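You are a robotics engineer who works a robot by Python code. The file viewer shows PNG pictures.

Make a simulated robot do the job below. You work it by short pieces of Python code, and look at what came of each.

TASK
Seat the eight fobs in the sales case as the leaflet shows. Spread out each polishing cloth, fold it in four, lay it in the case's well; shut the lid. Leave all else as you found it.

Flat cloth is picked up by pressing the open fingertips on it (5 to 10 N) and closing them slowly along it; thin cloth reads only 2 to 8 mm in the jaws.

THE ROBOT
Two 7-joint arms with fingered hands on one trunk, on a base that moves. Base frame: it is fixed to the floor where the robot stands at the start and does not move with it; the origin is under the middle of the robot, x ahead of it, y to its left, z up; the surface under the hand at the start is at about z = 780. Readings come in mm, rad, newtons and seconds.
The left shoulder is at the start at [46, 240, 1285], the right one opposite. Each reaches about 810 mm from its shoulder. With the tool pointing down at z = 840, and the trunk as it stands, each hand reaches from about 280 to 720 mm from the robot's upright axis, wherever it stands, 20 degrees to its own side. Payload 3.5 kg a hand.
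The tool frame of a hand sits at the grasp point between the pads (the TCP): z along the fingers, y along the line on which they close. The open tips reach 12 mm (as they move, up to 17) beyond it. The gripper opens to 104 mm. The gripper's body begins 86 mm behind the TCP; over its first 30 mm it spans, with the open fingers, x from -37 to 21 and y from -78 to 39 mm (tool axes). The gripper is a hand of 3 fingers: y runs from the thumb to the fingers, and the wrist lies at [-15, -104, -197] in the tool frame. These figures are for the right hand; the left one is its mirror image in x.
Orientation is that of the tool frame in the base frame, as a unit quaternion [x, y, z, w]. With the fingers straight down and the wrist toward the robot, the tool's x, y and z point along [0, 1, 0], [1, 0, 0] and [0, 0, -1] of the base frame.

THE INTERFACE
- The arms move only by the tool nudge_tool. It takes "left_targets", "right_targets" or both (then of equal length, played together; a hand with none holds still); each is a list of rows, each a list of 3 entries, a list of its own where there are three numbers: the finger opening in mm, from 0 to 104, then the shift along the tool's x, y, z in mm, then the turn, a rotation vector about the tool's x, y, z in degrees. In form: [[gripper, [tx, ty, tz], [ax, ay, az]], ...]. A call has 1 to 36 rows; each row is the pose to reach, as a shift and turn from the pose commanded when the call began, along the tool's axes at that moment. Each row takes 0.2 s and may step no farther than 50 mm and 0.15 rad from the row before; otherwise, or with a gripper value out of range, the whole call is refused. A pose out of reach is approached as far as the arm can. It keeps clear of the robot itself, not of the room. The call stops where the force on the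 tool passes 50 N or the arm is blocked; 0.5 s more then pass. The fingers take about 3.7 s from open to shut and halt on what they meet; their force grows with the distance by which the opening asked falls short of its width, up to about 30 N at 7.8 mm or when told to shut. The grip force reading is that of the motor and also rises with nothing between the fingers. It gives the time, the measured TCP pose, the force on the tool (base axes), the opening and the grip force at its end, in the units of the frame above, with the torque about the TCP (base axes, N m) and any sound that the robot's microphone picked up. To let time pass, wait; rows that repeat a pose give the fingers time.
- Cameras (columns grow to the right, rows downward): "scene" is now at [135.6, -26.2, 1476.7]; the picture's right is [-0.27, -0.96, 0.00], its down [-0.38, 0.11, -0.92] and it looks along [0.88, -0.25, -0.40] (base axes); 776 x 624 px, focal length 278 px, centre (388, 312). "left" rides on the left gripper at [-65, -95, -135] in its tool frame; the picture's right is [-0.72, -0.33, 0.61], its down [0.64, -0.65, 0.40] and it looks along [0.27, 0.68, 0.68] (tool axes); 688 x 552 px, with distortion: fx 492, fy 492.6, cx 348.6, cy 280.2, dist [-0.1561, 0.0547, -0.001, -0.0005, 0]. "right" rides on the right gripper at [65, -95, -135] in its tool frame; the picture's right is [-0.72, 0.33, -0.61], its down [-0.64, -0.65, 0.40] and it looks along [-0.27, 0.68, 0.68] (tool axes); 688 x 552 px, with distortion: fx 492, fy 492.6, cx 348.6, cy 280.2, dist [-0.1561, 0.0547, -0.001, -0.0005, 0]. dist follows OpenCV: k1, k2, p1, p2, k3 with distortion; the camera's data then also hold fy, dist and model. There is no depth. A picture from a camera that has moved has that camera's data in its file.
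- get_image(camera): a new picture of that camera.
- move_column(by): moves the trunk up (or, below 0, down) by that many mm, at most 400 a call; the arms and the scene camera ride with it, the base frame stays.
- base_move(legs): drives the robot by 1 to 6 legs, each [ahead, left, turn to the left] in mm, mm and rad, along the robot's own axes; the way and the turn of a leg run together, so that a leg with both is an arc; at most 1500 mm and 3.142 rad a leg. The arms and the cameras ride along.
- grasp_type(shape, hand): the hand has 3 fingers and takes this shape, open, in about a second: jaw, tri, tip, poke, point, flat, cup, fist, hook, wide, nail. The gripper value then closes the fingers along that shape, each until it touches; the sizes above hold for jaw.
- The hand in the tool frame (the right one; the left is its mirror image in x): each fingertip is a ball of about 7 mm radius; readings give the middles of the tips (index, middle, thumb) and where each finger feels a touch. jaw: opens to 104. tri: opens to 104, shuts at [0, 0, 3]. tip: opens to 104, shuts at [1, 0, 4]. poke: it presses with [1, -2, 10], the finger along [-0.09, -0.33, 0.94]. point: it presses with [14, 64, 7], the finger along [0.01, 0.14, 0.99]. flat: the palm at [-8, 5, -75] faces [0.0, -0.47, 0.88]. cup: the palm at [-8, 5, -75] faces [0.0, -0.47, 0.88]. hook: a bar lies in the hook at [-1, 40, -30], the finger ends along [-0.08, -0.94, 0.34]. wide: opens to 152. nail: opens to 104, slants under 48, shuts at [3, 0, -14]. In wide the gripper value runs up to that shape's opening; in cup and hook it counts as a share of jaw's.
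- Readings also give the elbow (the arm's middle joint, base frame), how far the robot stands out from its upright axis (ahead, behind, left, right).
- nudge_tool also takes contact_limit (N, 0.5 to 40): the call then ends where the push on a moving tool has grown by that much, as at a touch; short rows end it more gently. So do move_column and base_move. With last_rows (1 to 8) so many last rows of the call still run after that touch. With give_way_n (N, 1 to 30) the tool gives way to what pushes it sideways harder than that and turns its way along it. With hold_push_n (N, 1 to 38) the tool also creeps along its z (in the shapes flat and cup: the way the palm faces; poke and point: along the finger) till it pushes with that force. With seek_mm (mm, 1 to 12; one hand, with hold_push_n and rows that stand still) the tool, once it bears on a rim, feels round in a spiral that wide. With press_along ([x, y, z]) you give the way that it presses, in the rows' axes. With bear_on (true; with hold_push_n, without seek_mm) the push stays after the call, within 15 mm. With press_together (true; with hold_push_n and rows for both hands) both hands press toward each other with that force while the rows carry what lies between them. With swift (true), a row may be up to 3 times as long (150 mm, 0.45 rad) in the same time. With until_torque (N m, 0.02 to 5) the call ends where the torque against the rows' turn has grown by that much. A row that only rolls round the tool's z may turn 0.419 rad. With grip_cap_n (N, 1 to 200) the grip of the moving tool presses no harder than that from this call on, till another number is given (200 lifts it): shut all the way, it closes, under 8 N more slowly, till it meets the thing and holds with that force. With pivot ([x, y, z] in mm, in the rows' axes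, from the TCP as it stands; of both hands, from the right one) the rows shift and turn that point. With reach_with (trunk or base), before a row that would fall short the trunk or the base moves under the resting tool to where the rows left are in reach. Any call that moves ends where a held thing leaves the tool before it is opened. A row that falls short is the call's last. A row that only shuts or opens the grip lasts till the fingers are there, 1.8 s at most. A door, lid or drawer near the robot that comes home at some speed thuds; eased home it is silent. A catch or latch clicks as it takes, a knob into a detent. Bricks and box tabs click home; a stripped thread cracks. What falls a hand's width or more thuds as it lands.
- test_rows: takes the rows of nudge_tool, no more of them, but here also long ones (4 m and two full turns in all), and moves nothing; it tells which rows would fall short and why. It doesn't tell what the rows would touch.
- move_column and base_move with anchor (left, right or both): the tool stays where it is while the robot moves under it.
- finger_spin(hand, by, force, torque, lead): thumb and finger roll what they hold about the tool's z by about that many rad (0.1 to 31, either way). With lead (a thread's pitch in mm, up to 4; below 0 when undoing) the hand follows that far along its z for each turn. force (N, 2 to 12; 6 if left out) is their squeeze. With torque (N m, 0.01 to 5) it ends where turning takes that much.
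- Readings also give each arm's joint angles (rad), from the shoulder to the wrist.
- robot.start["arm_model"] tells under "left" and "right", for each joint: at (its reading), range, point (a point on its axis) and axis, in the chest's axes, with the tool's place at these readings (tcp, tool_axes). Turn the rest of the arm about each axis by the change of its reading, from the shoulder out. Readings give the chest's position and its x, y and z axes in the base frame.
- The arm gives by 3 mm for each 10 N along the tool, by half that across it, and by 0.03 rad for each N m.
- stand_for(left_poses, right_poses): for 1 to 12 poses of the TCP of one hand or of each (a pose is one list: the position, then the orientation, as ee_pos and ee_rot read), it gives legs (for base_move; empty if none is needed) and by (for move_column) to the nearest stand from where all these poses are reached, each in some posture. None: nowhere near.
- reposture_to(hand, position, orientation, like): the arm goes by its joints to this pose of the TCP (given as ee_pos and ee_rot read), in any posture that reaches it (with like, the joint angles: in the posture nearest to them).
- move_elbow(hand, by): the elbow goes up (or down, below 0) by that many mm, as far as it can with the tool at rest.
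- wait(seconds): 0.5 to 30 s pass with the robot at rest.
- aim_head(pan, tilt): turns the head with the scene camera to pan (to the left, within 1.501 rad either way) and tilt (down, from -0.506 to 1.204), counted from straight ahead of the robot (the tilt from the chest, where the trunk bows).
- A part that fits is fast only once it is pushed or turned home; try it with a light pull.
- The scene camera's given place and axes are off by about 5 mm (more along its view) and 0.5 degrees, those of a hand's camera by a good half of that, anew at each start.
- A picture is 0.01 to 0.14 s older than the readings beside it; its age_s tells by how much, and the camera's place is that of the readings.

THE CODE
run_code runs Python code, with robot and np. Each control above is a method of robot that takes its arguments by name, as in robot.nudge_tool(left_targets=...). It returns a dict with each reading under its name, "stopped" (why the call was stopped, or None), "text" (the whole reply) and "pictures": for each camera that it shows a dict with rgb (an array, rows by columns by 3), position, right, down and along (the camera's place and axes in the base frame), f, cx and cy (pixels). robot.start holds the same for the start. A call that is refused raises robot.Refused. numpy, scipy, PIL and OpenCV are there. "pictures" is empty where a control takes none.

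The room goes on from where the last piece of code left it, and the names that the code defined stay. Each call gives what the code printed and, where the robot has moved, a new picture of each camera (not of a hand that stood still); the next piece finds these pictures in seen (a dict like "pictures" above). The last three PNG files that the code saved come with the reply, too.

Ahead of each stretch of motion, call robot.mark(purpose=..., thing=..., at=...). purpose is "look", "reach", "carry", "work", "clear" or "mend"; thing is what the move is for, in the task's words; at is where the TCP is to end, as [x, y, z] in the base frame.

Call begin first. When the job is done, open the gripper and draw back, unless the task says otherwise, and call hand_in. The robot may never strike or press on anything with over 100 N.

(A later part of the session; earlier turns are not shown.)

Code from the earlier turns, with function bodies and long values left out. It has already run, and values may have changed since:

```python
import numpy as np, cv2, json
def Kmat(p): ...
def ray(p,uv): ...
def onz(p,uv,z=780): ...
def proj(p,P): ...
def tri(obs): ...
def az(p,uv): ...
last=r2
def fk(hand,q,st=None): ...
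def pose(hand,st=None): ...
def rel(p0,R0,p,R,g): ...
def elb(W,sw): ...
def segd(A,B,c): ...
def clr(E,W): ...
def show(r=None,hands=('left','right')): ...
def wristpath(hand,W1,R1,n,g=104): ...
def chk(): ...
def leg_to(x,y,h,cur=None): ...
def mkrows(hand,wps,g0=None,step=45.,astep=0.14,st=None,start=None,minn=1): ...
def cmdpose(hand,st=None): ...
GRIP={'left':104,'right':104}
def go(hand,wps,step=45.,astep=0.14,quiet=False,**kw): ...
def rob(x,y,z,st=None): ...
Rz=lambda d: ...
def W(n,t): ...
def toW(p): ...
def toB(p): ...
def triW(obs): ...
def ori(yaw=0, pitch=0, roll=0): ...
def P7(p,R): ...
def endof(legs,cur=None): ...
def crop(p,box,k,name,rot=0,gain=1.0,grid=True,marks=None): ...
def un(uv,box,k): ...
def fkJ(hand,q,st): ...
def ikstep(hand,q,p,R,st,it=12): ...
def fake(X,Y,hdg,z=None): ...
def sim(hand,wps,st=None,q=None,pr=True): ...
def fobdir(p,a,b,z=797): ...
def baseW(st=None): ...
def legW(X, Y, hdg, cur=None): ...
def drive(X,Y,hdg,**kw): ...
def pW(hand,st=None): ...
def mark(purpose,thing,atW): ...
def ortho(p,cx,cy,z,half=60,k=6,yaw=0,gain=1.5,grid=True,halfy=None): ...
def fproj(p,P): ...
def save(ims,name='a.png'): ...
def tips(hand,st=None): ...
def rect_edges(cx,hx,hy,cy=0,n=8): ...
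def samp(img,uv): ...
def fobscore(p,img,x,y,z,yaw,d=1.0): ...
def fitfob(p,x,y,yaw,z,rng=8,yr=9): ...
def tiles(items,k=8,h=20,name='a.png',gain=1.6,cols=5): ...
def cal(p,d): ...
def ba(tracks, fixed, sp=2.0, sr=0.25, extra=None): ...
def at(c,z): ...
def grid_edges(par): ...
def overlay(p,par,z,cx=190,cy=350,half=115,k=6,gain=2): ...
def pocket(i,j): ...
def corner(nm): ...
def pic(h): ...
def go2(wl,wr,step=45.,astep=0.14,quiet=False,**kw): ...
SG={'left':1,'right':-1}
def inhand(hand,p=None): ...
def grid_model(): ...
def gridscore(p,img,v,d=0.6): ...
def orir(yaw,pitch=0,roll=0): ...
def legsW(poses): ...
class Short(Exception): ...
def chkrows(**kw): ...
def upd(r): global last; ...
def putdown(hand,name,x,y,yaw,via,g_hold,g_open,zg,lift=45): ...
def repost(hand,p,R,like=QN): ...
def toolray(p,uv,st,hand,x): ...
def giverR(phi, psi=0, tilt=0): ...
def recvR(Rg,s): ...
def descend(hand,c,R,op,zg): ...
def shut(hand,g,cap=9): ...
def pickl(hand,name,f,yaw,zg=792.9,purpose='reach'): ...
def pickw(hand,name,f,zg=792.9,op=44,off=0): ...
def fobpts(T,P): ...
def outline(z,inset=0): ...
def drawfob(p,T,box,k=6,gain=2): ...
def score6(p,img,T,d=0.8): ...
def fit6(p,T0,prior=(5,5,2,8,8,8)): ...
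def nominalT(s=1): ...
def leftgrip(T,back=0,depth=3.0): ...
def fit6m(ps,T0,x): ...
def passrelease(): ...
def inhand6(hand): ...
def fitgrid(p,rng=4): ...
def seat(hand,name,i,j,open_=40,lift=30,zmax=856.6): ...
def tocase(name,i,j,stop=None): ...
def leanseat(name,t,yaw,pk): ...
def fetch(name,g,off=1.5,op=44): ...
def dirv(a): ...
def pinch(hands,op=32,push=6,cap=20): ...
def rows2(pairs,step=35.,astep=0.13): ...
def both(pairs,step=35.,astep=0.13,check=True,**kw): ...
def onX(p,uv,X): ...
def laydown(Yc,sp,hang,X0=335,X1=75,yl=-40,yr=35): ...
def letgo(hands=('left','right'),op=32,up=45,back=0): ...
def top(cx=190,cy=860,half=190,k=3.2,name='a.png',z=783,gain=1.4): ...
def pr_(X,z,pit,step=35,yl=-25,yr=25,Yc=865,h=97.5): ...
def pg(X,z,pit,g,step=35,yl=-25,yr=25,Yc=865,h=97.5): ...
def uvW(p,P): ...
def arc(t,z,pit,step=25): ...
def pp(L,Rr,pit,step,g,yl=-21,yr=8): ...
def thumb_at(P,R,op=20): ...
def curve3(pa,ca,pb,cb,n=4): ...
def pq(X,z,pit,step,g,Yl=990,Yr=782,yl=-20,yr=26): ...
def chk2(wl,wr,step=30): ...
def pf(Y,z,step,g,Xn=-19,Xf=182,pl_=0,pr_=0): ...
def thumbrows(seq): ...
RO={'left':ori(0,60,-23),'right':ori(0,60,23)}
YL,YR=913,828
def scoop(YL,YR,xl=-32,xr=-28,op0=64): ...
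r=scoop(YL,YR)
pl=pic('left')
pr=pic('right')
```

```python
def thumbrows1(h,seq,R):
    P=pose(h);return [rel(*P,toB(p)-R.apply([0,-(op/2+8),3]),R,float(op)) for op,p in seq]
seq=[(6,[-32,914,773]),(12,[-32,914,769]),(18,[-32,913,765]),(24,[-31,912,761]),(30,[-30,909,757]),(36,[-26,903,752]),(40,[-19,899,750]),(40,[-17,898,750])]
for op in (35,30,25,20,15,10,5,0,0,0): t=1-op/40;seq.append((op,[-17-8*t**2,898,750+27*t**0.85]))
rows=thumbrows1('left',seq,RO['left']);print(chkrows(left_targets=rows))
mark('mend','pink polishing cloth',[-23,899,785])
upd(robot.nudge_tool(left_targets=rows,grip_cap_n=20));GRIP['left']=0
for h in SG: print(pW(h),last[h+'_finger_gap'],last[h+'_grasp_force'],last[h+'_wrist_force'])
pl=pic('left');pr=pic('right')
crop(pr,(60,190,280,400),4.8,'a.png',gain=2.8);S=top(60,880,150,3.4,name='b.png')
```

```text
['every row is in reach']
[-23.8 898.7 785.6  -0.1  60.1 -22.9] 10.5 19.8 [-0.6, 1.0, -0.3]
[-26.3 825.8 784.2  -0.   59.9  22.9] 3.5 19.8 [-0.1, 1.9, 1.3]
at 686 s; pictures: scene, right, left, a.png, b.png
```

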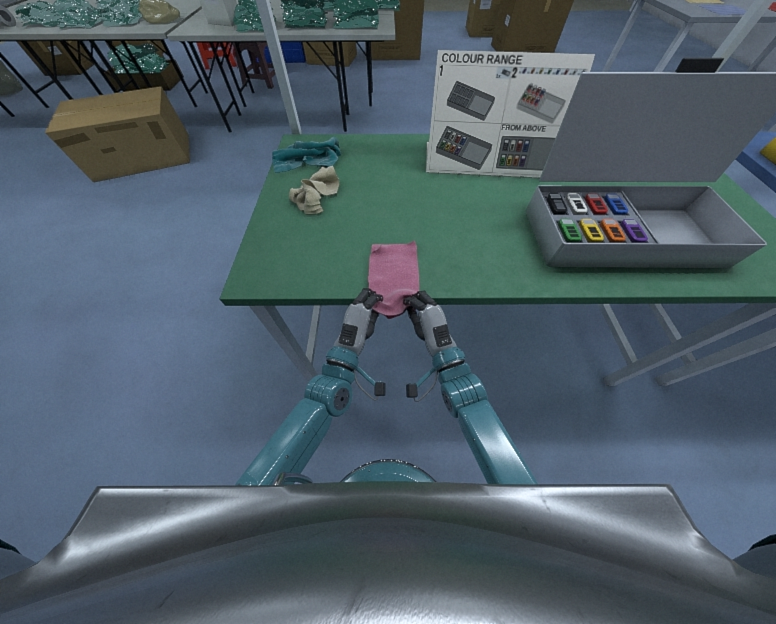

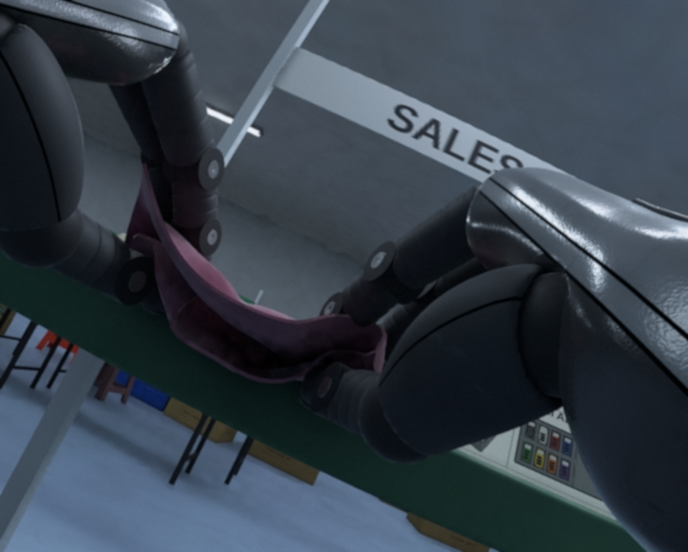

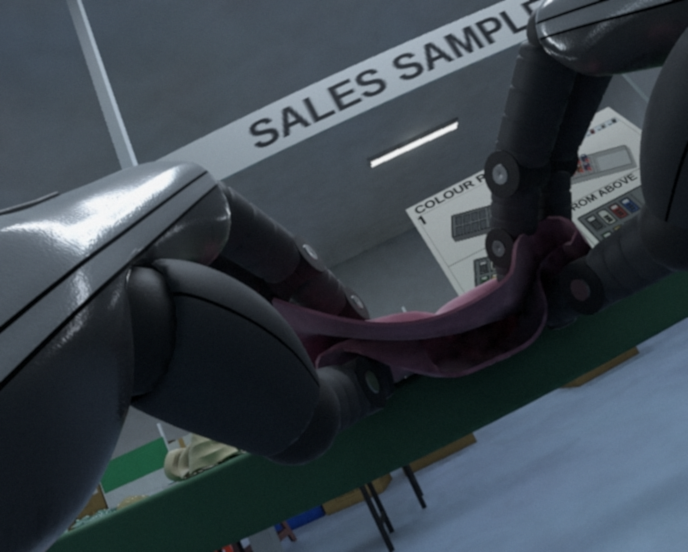

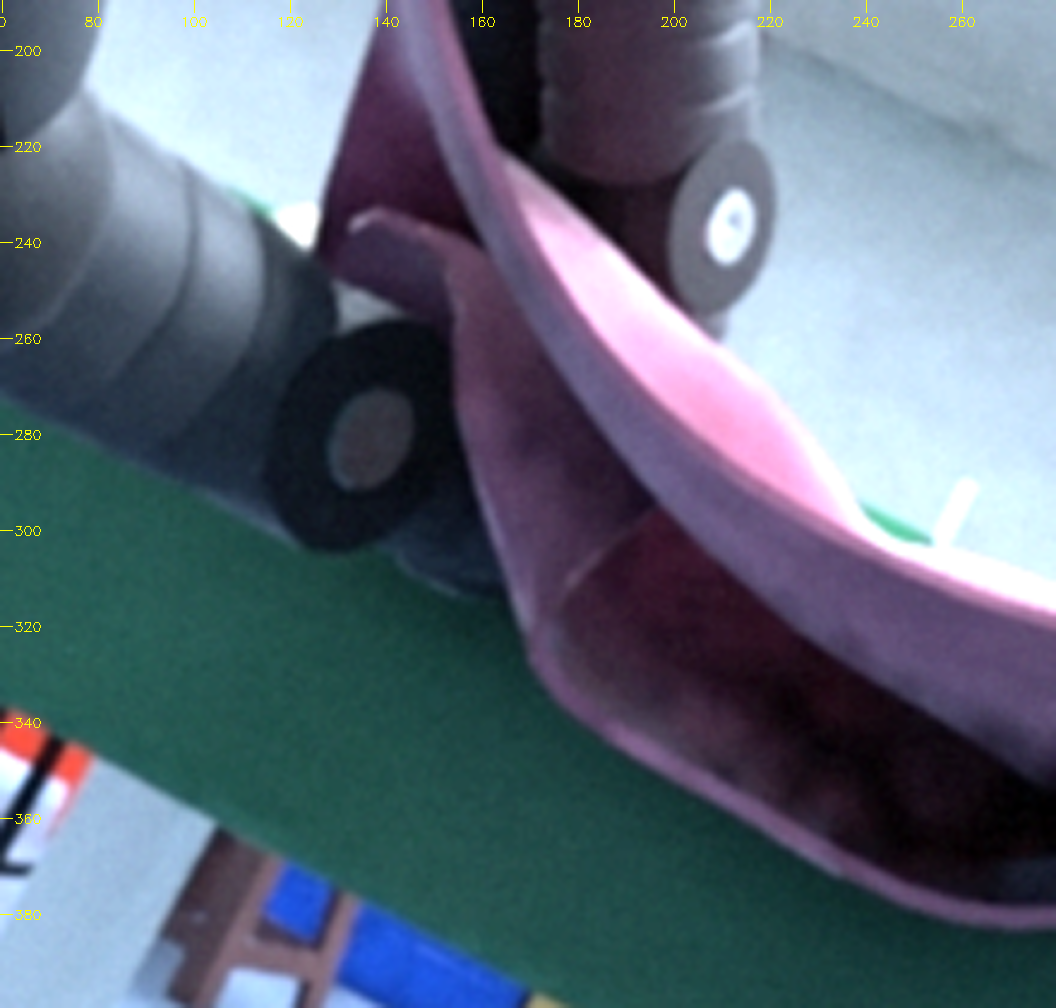

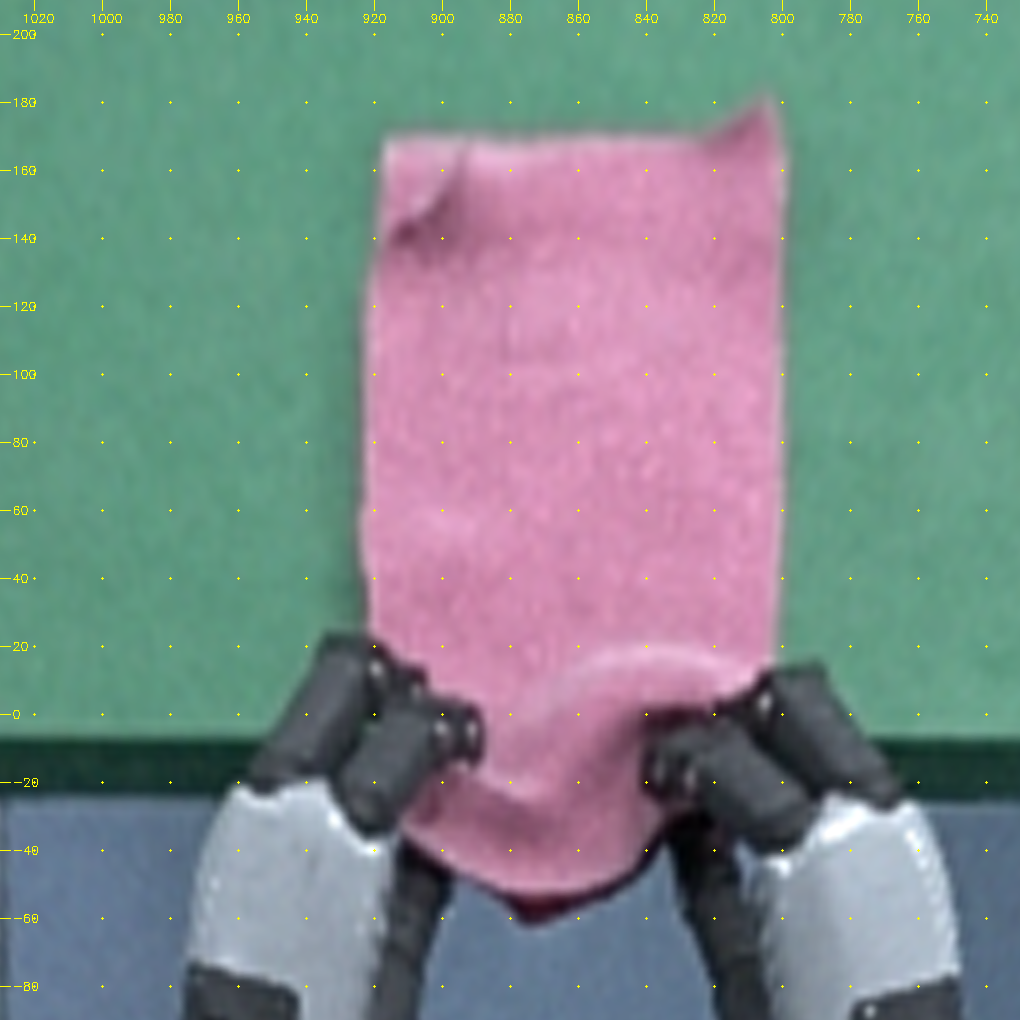

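```python
def pe(X,z,pit,step,g,Yl=902,Yr=824,ro=22,dX=0): return (np.array([X+dX,Yl,z],float),ori(0,pit,-ro),np.array([X,Yr,z],float),ori(0,pit,ro),step,g)
mark('work','pink polishing cloth',[50,863,860])
both([pe(-22,805,56,10,0),pe(0,840,40,15,0),pe(50,860,12,15,0)])
drive(-380,baseW()[1],0,anchor='both')
print(pW('left'),pW('right'),last['left_finger_gap'],last['right_finger_gap'])
S=top(90,870,130,3.8)
```

```text
Traceback (most recent call last):
  File "code161", line 3, in <module>
    both([pe(-22,805,56,10,0),pe(0,840,40,15,0),pe(50,860,12,15,0)])
    ~~~~^^^^^^^^^^^^^^^^^^^^^^^^^^^^^^^^^^^^^^^^^^^^^^^^^^^^^^^^^^^^
  File "code89", line 18, in both
    if c!=['every row is in reach']: raise Short(str(c))
                                     ^^^^^^^^^^^^^^^^^^^
Short: ['left hand would fall short: row 8, 9, 10 (row 8: joint 5 at its end (1 is at the shoulder); short by 6.0 mm and 0.052 rad; another posture of the arm reaches the last pose; with reach_with the robot looks for a place from which the rows are in reach)']
at 686 s; pictures: scene
```

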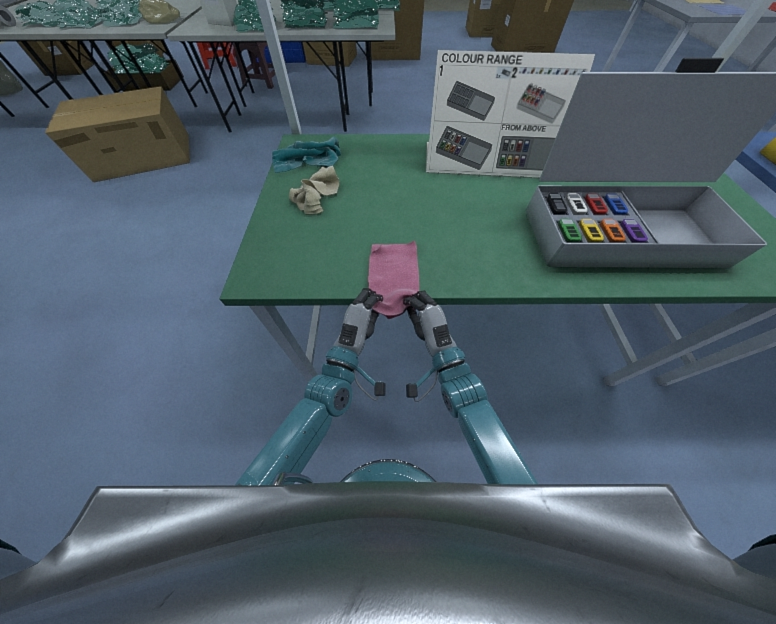

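```python
print(last['left_joint angles'],last['right_joint angles'])
print([ (j['range']) for j in robot.start['arm_model']['left']['joints']] if 'joints' in robot.start['arm_model']['left'] else robot.start['arm_model']['left'])
for h,Y,sg in (('left',902,-1),('right',824,1)):
    print(h);sim(h,[(toB([X,Y,z]),ori(0,p,sg*22),0) for X,z,p in [(-22,805,56),(-11,822,48),(0,840,40),(17,847,31),(33,853,21),(50,860,12)]])
```

```text
[0.033, 0.031, -0.482, 1.518, 0.449, 0.375, -0.279] [-0.033, -0.01, -0.307, 1.562, -0.112, 0.342, 0.241]
{'at': [1.17286, 0.74683, -0.59114, 1.96402, 0.89797, -1.85057, 0.72606], 'range': [[-1.15192, 2.96706], [-0.40143, 2.56563], [-2.56563, 2.56563], [0.03491, 2.51327], [-2.86234, 2.86234], [-2.00713, 2.00713], [-3.00197, 3.00197]], 'point': [[20.0, 173.5, 0.0], [20.0, 240.5, 0.0], [81.2, 302.0, -25.7], [243.3, 433.6, -68.0], [300.8, 390.3, -8.1], [369.0, 269.5, 120.7], [405.1, 269.5, 79.2]], 'axis': [[0.0, -1.0, 0.0], [0.3876, 0.0, 0.9218], [-0.6765, -0.6793, 0.2844], [0.3039, -0.6093, -0.7324], [-0.3604, 0.638, -0.6804], [-0.5003, -0.7479, -0.4363], [-0.6571, -0.0002, 0.7538]], 'slides': [False, False, False, False, False, False, False], 'tcp': [487.2, 254.5, -68.6], 'tool_axes': [[-0.0002, 1.0, 0.0001], [0.9975, 0.0002, 0.0712], [0.0712, 0.0001, -0.9975]]}
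left
  tcp [-22. 902. 805.] q [-0.02, -0.04, -0.4, 1.67, 0.46, 0.17, -0.36] E [-481. 1100.  863.] W [-227.  990.  818.] err 0 0.00
  tcp [-11. 902. 822.] q [-0.05, -0.2, -0.26, 1.8, 0.44, -0.16, -0.44] E [-485. 1054.  871.] W [-213.  990.  863.] err 0 0.00
  tcp [  0. 902. 840.] q [0.01, -0.28, -0.22, 1.9, 0.13, -0.44, -0.14] E [-468. 1033.  875.] W [-194.  990.  909.] err 0 0.00
  tcp [ 17. 902. 847.] q [0.15, -0.23, -0.26, 1.9, -0.04, -0.71, 0.14] E [-428. 1045.  872.] W [-164.  990.  945.] err 0 0.00
  tcp [ 33. 902. 853.] q [0.29, -0.29, -0.2, 1.86, -0.05, -0.98, 0.17] E [-387. 1030.  883.] W [-128.  990.  981.] err 0 0.00
  tcp [ 50. 902. 860.] q [0.45, -0.33, -0.14, 1.76, -0.05, -1.19, 0.2] E [-344. 1021.  899.] W [ -89.  990. 1012.] err 0 0.00
right
  tcp [-22. 824. 805.] q [-0.05, -0.01, -0.31, 1.71, -0.11, 0.15, 0.25] E [-491.  653.  863.] W [-227.  736.  818.] err 0 0.00
  tcp [-11. 824. 822.] q [-0.01, 0.0, -0.33, 1.84, -0.09, -0.15, 0.29] E [-479.  650.  862.] W [-213.  736.  863.] err 0 0.00
  tcp [  0. 824. 840.] q [0.07, 0.0, -0.33, 1.93, -0.05, -0.46, 0.31] E [-456.  649.  861.] W [-194.  736.  909.] err 0 0.00
  tcp [ 17. 824. 847.] q [0.19, -0.01, -0.32, 1.94, 0.01, -0.73, 0.34] E [-418.  653.  863.] W [-164.  736.  945.] err 0 0.00
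  tcp [ 33. 824. 853.] q [0.34, -0.04, -0.3, 1.89, 0.07, -1.0, 0.36] E [-375.  661.  872.] W [-128.  736.  981.] err 0 0.00
  tcp [ 50. 824. 860.] q [0.49, -0.07, -0.26, 1.79, 0.12, -1.2, 0.38] E [-331.  668.  889.] W [ -89.  736. 1012.] err 0 0.00
at 686 s; pictures: none, as the robot has not moved
```

```python
def pe2(X,z,pit,step,g,dro=0,Yl=902,Yr=824,ro=22): return (np.array([X,Yl,z],float),ori(0,pit,-ro+dro),np.array([X,Yr,z],float),ori(0,pit,ro),step,g)
for d1,d2,d3 in [(0,0,0),(-2,-6,-3),(-3,-9,-4),(2,6,3),(3,9,4),(-5,-12,-5),(5,5,0),(-5,-5,0)]:
    r=rows2([pe2(-22,805,56,10,0,d1),pe2(0,840,40,15,0,d2),pe2(50,860,12,15,0,d3)])
    print(d1,d2,d3,[c[:110] for c in chkrows(left_targets=r['left'],right_targets=r['right'])])
```

```text
0 0 0 ['left hand would fall short: row 8, 9, 10 (row 8: joint 5 at its end (1 is at the shoulder); short by 6.0 mm an']
-2 -6 -3 ['left hand would fall short: row 8, 9, 10 (row 8: joint 5 at its end (1 is at the shoulder); short by 5.0 mm an']
-3 -9 -4 ['every row is in reach']
2 6 3 ['left hand would fall short: row 8, 9, 10 (row 8: joint 5 at its end (1 is at the shoulder); short by 4.0 mm an']
3 9 4 ["left hand would fall short: row 9, 10 (row 9: the arm would meet the robot's body; short by 14.0 mm and 0.122 "]
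-5 -12 -5 ['every row is in reach']
5 5 0 ['left hand would fall short: row 8, 9, 10 (row 8: joint 5 at its end (1 is at the shoulder); short by 4.0 mm an']
-5 -5 0 ['left hand would fall short: row 8, 9, 10 (row 8: joint 5 at its end (1 is at the shoulder); short by 5.0 mm an']
at 686 s; pictures: scene
```

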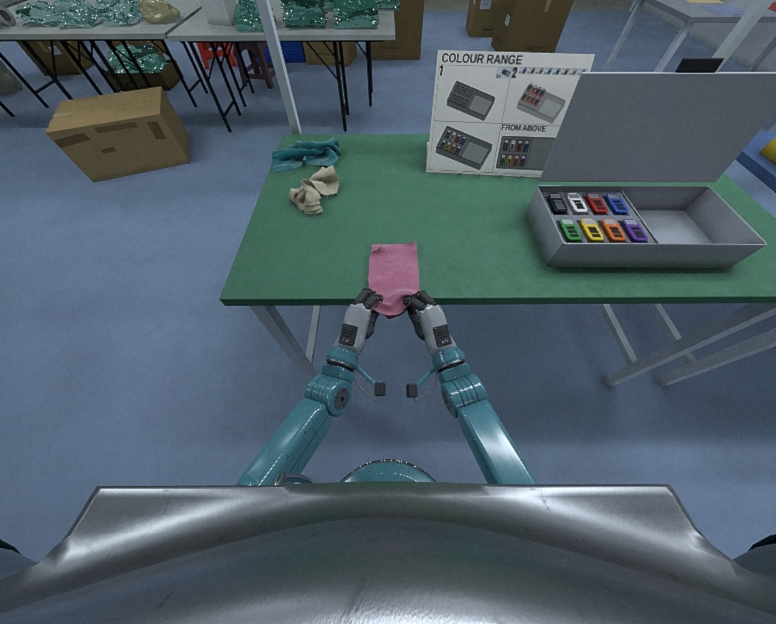

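```python
mark('work','pink polishing cloth',[50,863,860])
both([pe2(-22,805,56,10,0,-5),pe2(0,840,40,15,0,-12),pe2(50,860,12,15,0,-3)])
S=top(90,870,130,3.8)
```

```text
left [ 49.7 902.4 859.8   0.2  12.4 -25.3] gap 8.8 F [ 0.7 -0.8 -0.2] q [0.499, -0.058, -0.344, 1.765, 0.108, -1.147, 0.497]
right [ 50.  823.4 860.4   0.2  12.1  22.1] gap 3.1 F [-0.7 -0.6  1.7] q [0.572, 0.155, -0.471, 1.796, 0.206, -1.159, 0.646]
at 689 s; pictures: scene, right, left, a.png
```

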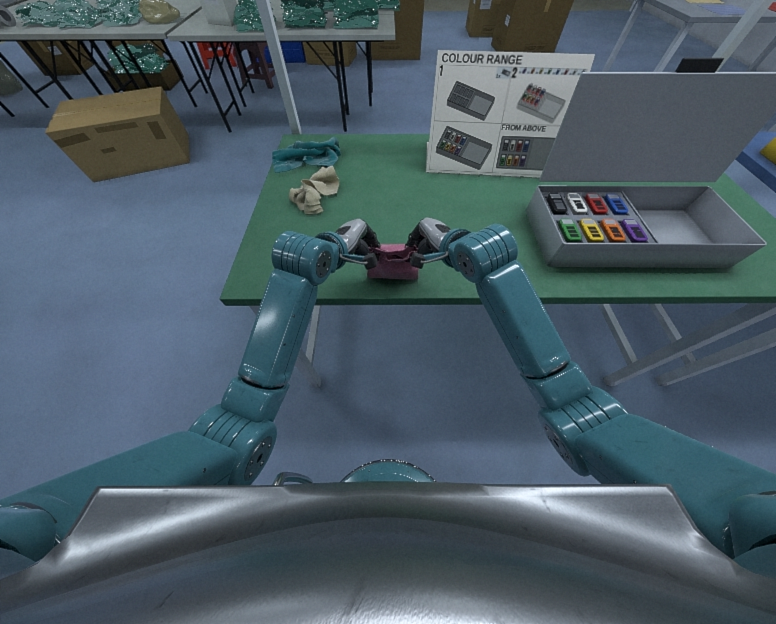

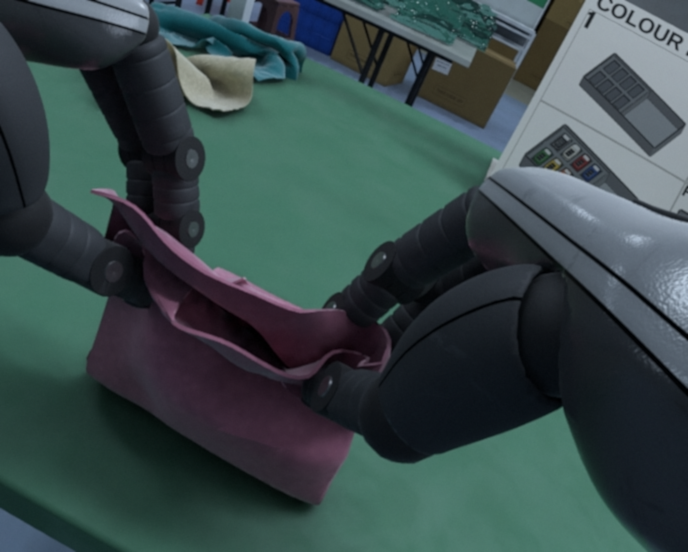

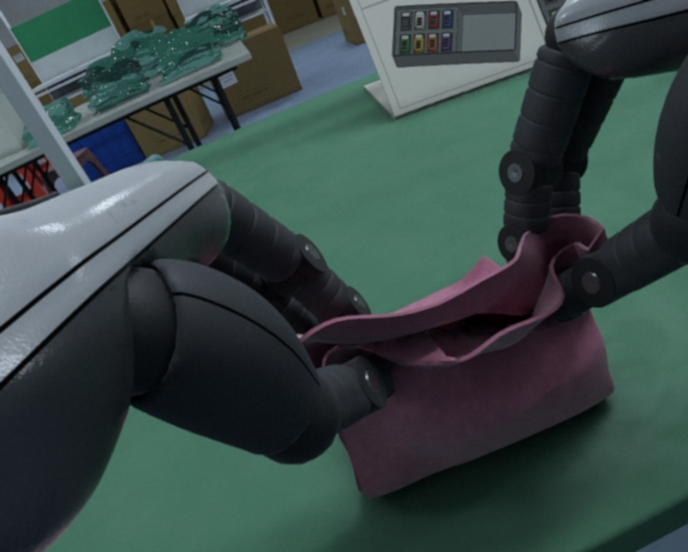

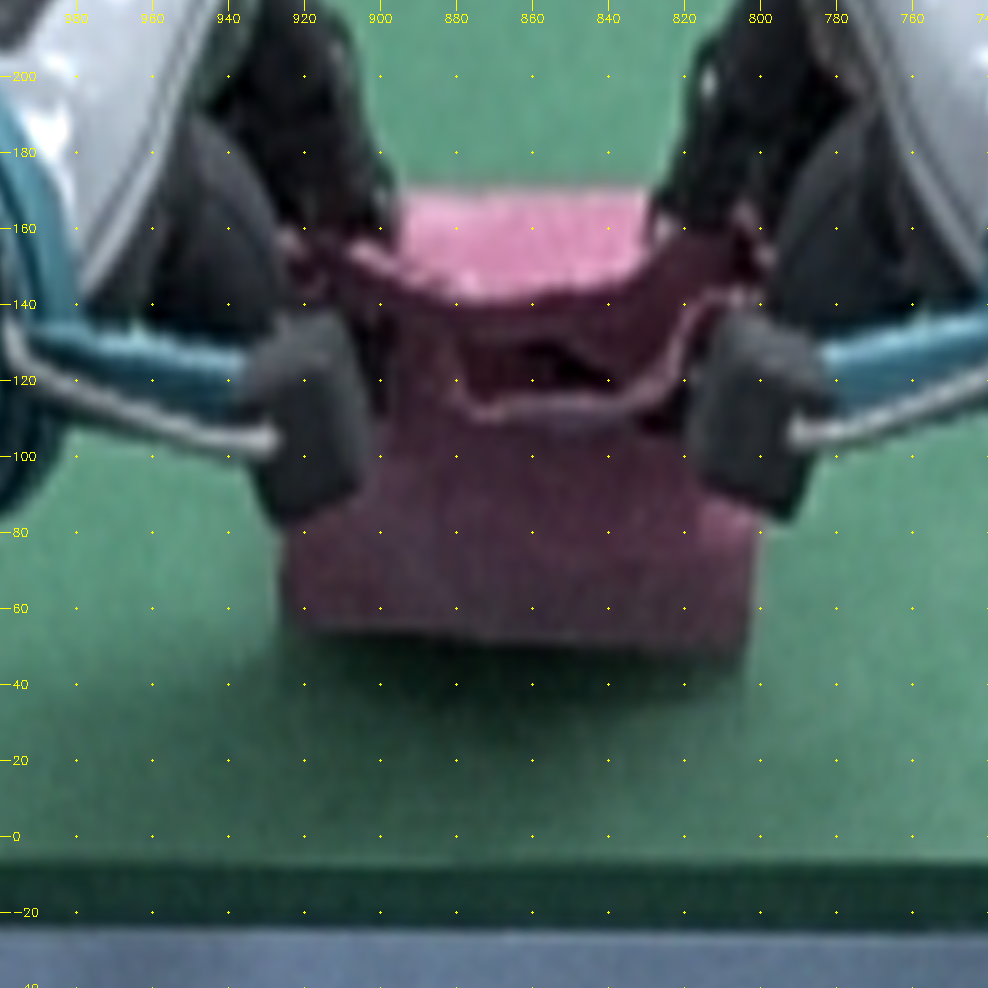

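```python
mark('work','pink polishing cloth',[137,860,808])
drive(-385,baseW()[1],0,anchor='both')
print(pW('left'),pW('right'),last['left_finger_gap'],last['right_finger_gap'])
def pe(X,z,pit,step,g,Yl=903,Yr=820,ro=22,dX=0): return (np.array([X+dX,Yl,z],float),ori(0,pit,-ro),np.array([X,Yr,z],float),ori(0,pit,ro),step,g)
both([pe(90,852,-8,15,0),pe(122,828,-22,14,0),pe(136,809,-25,10,0)])
S=top(110,862,110,4.4)
```

```text
t 692.8 stopped None | base [1705.6, -422.1, -2.856] chest [1649.6, -437.1, 1167.3]
base W [-385.1  883.8    0.1]
[ 50.4 901.8 860.4   0.1  12.  -25.4] [ 50.6 822.6 859.9   0.   11.9  22.3] 8.8 3.1
left [135.5 902.9 809.1   0.1 -25.1 -21.7] gap 8.8 F [ 0.4 -2.   0.2] q [0.808, 0.112, -0.611, 1.475, 0.564, -1.573, 0.859]
right [135.9 820.1 808.9   0.2 -24.9  22.2] gap 3.1 F [0.6 0.3 2. ] q [0.782, 0.213, -0.572, 1.532, 0.634, -1.573, 0.815]
at 695 s; pictures: scene, right, left, a.png
```

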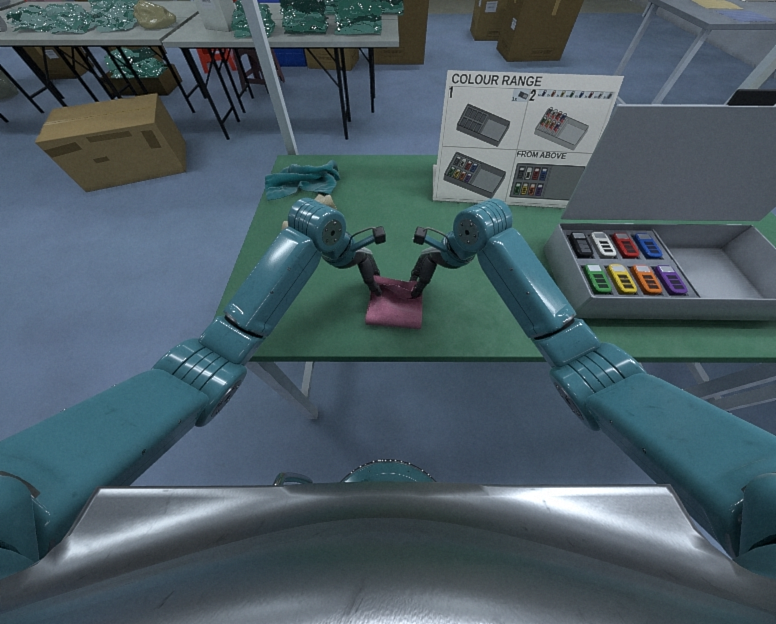

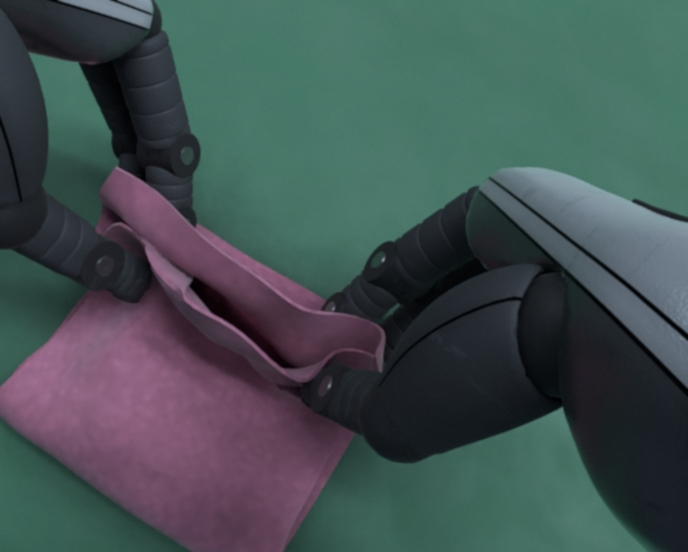

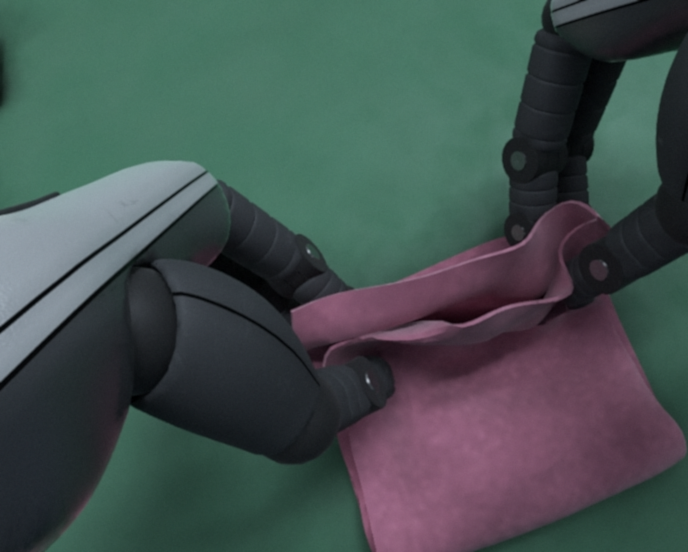

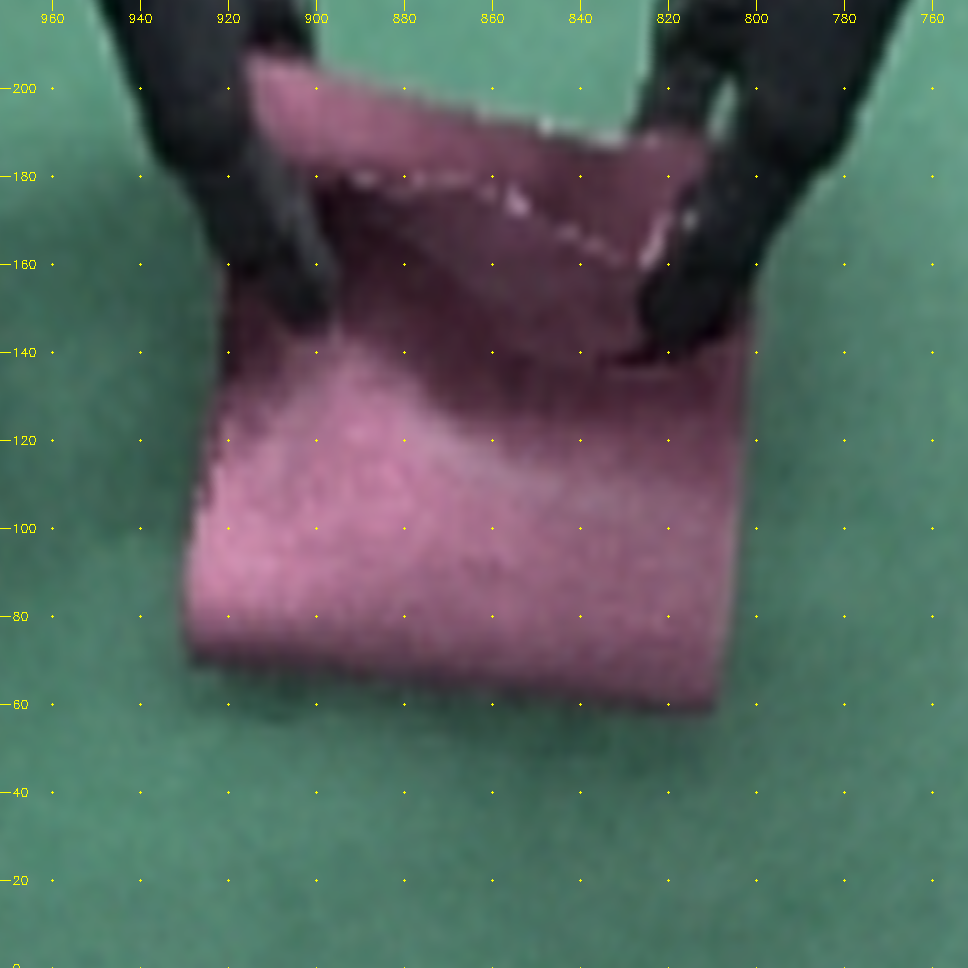

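```python
mark('clear','pink polishing cloth',[190,860,850])
both([pe(135,806,-25,10,0,dX=-7),pe(135,807,-25,10,16,dX=-7),pe(135,807,-25,10,16,dX=-7),pe(160,806,-18,9,16,dX=-3),pe(188,806,-10,10,16),pe(195,850,-5,22,26)])
S=top(110,862,110,4.4)
```

```text
left [194.9 903.  849.6   0.1  -5.  -22.1] gap 24.5 F [ 0.6 -0.9  0.1] q [0.897, 0.232, -0.773, 1.562, 0.496, -1.3, 0.948]
right [195.8 819.3 850.3  -0.2  -5.1  21.7] gap 26.2 F [-0.4 -0.7  1.1] q [0.798, 0.234, -0.579, 1.613, 0.475, -1.363, 0.78]
at 699 s; pictures: scene, right, left, a.png
```

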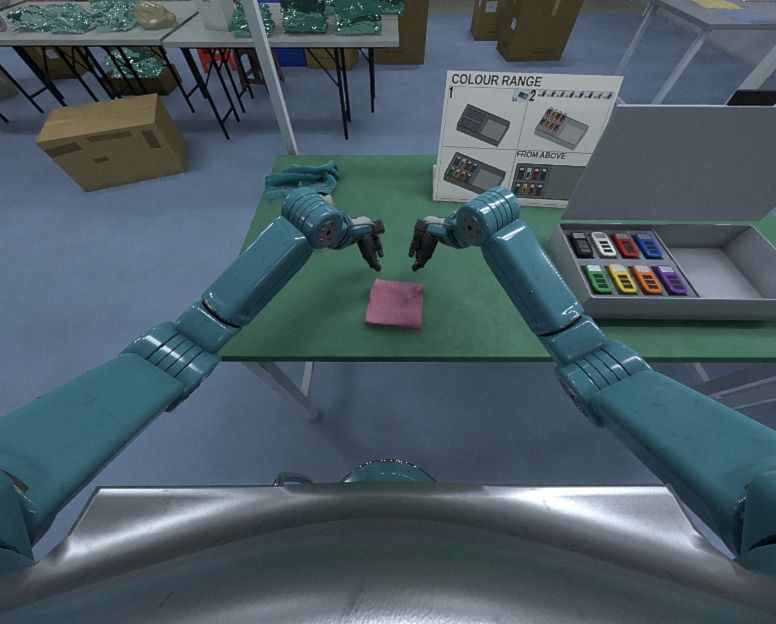

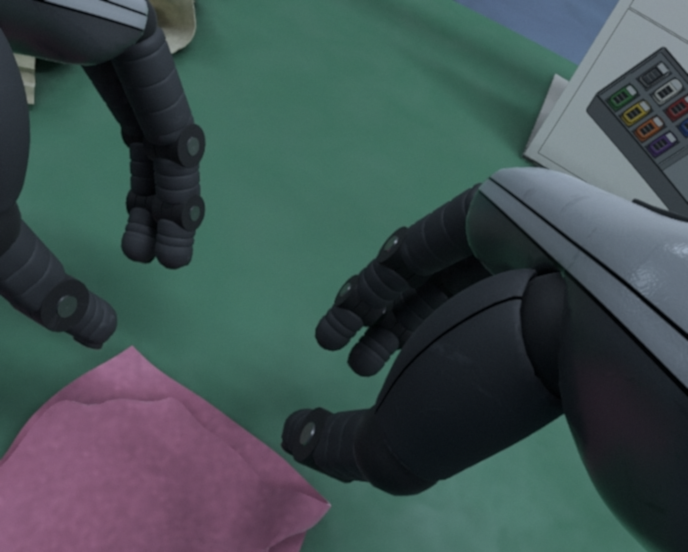

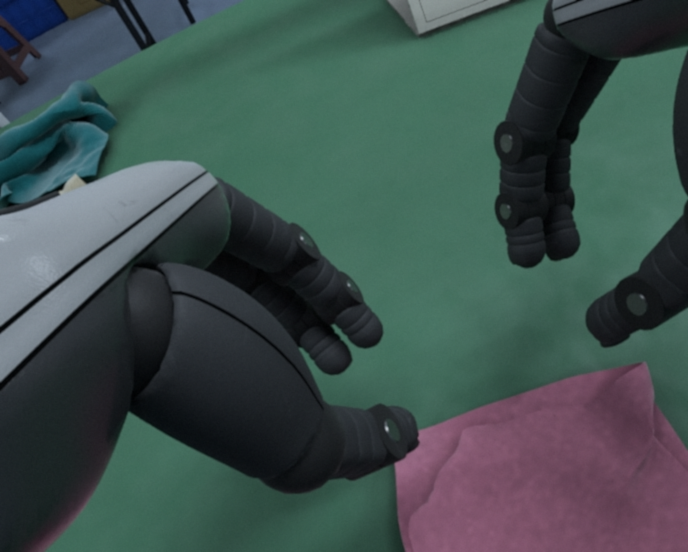

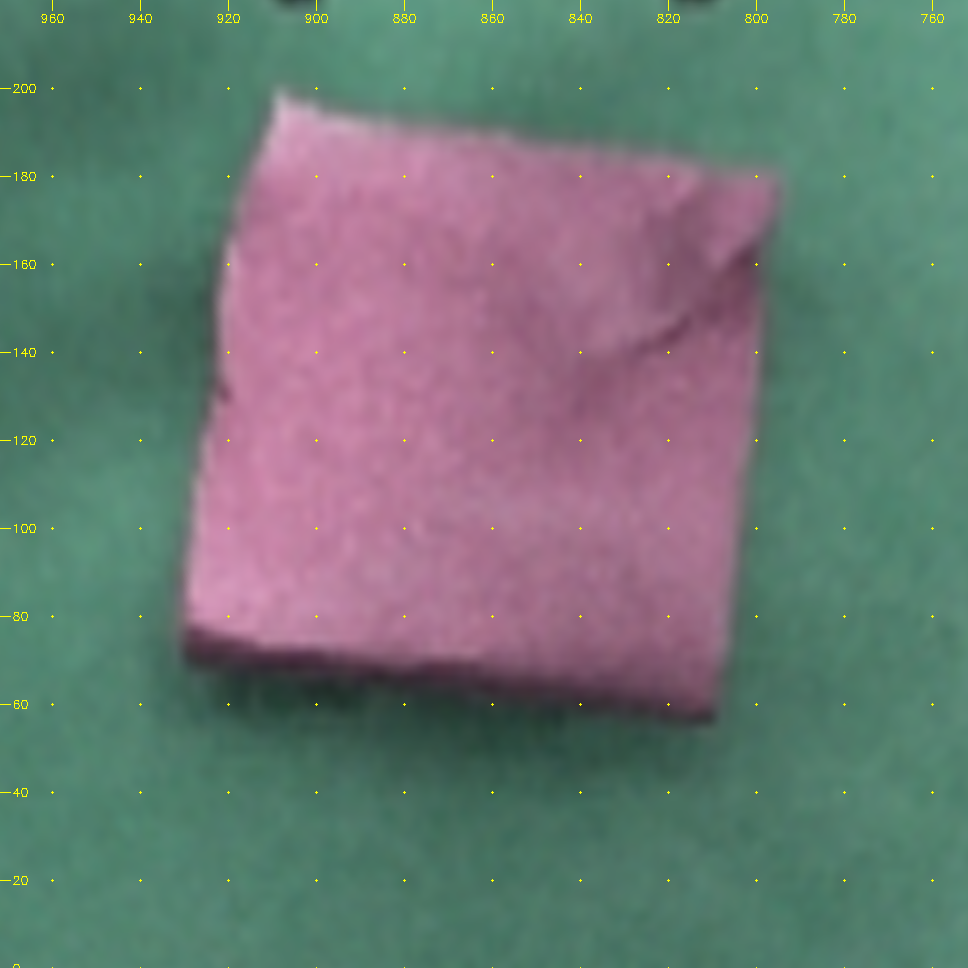

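```python
RLt=ori(-17,0,-12);RRt=ori(6,0,12)
mark('reach','pink polishing cloth',[68,868,800])
both([(np.array([72,909,838.]),RLt,np.array([64,829,838.]),RRt,35,28)])
pl=pic('left');pr=pic('right')
save([ortho(pl,100,870,790,75,4,gain=1.6),ortho(pr,100,870,790,75,4,gain=1.6)],'a.png')
```

```text
left [ 71.7 909.2 838.2 -17.1   0.2 -12.2] gap 27.3 F [-0.1 -0.2  0.1] q [0.721, 0.414, -0.908, 2.054, 0.412, -1.408, 0.86]
right [ 63.4 829.1 837.9   5.8  -0.1  12. ] gap 28.7 F [ 0.1 -0.7  1.1] q [0.552, 0.353, -0.768, 2.147, 0.222, -1.553, 0.894]
at 701 s; pictures: scene, right, left, a.png
```

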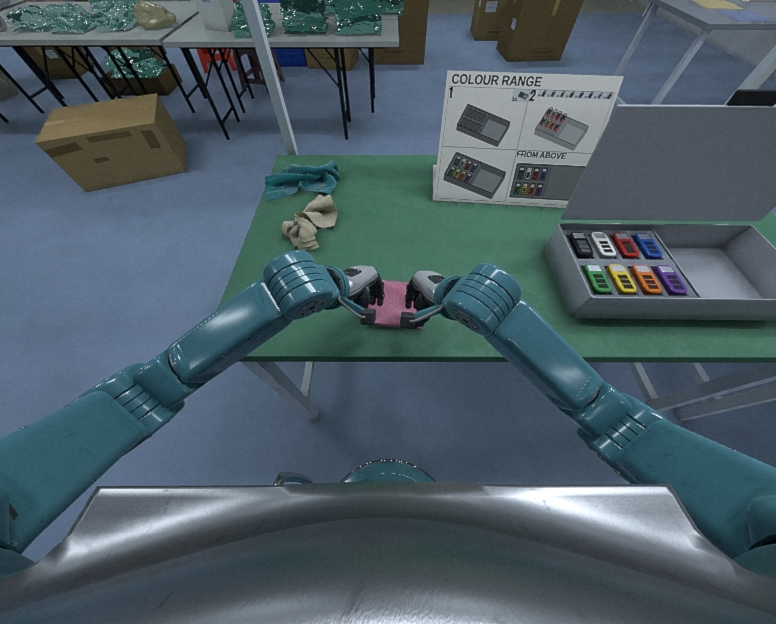

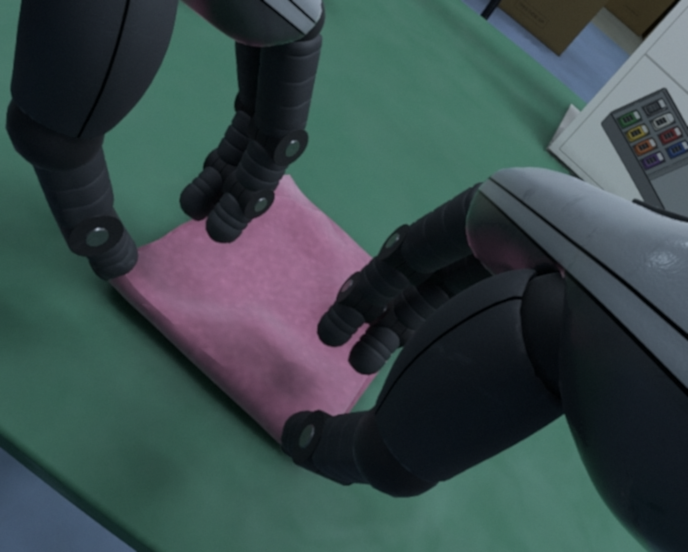

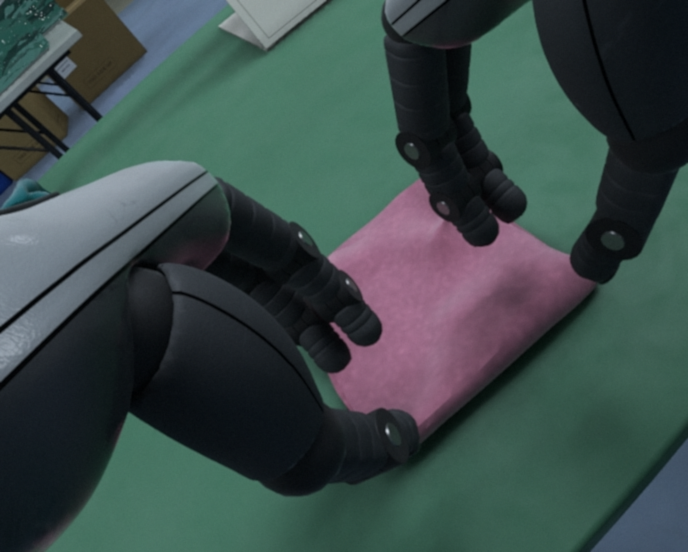

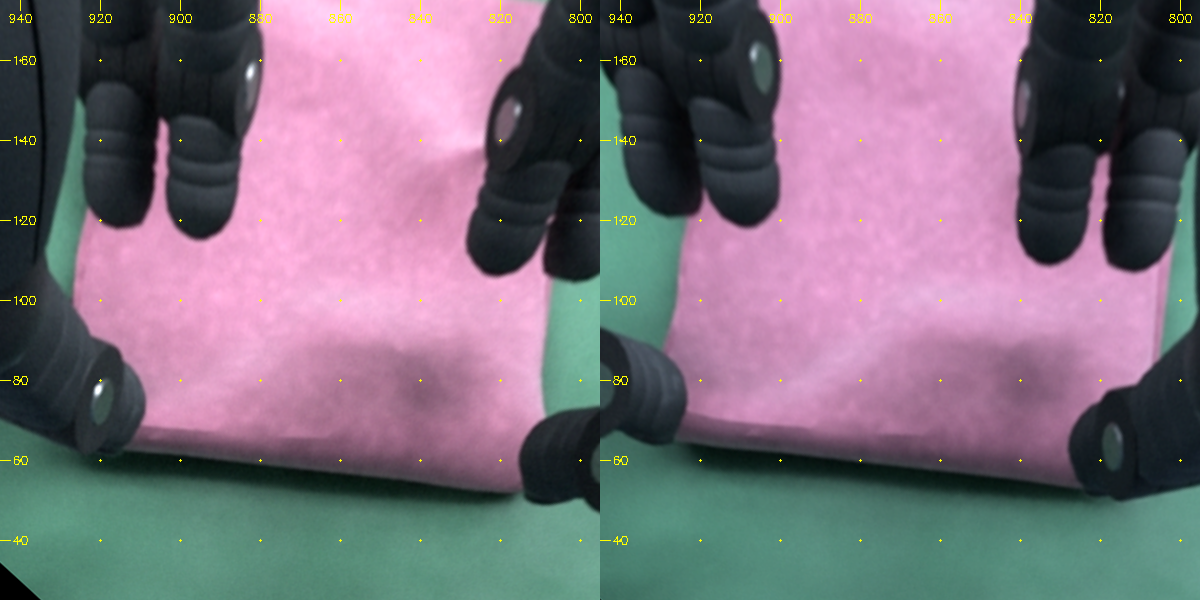

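```python
def pinch2(hands,op=28,push=5,cap=20,keep=1.0,dec=4):
    # the fingers stay, the thumb comes to them (keep=1); keep=-1: the thumb stays
    kw={};gs=[op]*3+list(range(op-dec,0,-dec))+[0,0]
    for h in hands:
        p,R=pose(h);yh=R.apply([0,1,0]);yh[2]=0;yh=R.inv().apply(yh/np.linalg.norm(yh))
        kw[h+'_targets']=[[float(g),list(map(float,yh*keep*(op-max(g,8))/2)),[0,0,0]] for g in gs];GRIP[h]=0
    upd(robot.nudge_tool(hold_push_n=push,grip_cap_n=cap,**kw))
    for h in hands: print(h,pW(h),'gap',last[h+'_finger_gap'],'gf',last[h+'_grasp_force'],'F',last[h+'_wrist_force'])
RLt=ori(-17,8,-12);RRt=ori(6,8,12)
both([(np.array([71,907,801.]),RLt,np.array([63,830,801.]),RRt,12,28)])
pinch2(['left','right'],28,5)
mark('carry','pink polishing cloth',[110,868,860])
a=np.array(pW('left')[:3]);b=np.array(pW('right')[:3])
both([(a+[0,0,22],None,b+[0,0,22],None,10,0),(a+[20,0,65],None,b+[20,0,65],None,20,0)])
```

```text
left [ 70.6 906.7 800.4 -17.    7.8 -12.1] gap 27.3 F [ 0.4 -1.2  0.5] q [0.588, 0.452, -0.953, 2.039, 0.202, -1.182, 0.88]
right [ 63.4 830.2 800.9   6.2   8.   12. ] gap 28.7 F [-0.5 -0.9  1.1] q [0.419, 0.405, -0.826, 2.122, 0.019, -1.297, 0.923]
left [ 81.6 901.  794.9 -17.2   8.1 -12.1] gap 8.8 gf 20.2 F [-0.5, -0.3, 5.4]
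right [ 73.9 833.6 796.3   6.2   8.3  12. ] gap 4.9 gf 19.9 F [0.8, 1.5, 5.5]
left [101.6 901.6 857.  -17.    7.8 -12.1] gap 4.5 F [ 0.5  0.1 -0.4] q [0.728, 0.396, -0.888, 2.033, 0.333, -1.316, 0.833]
right [ 94.5 833.  859.2   6.2   8.   12. ] gap 4.5 F [-0.1 -0.8  0.6] q [0.571, 0.342, -0.757, 2.133, 0.145, -1.456, 0.86]
at 708 s; pictures: scene, right, left
```

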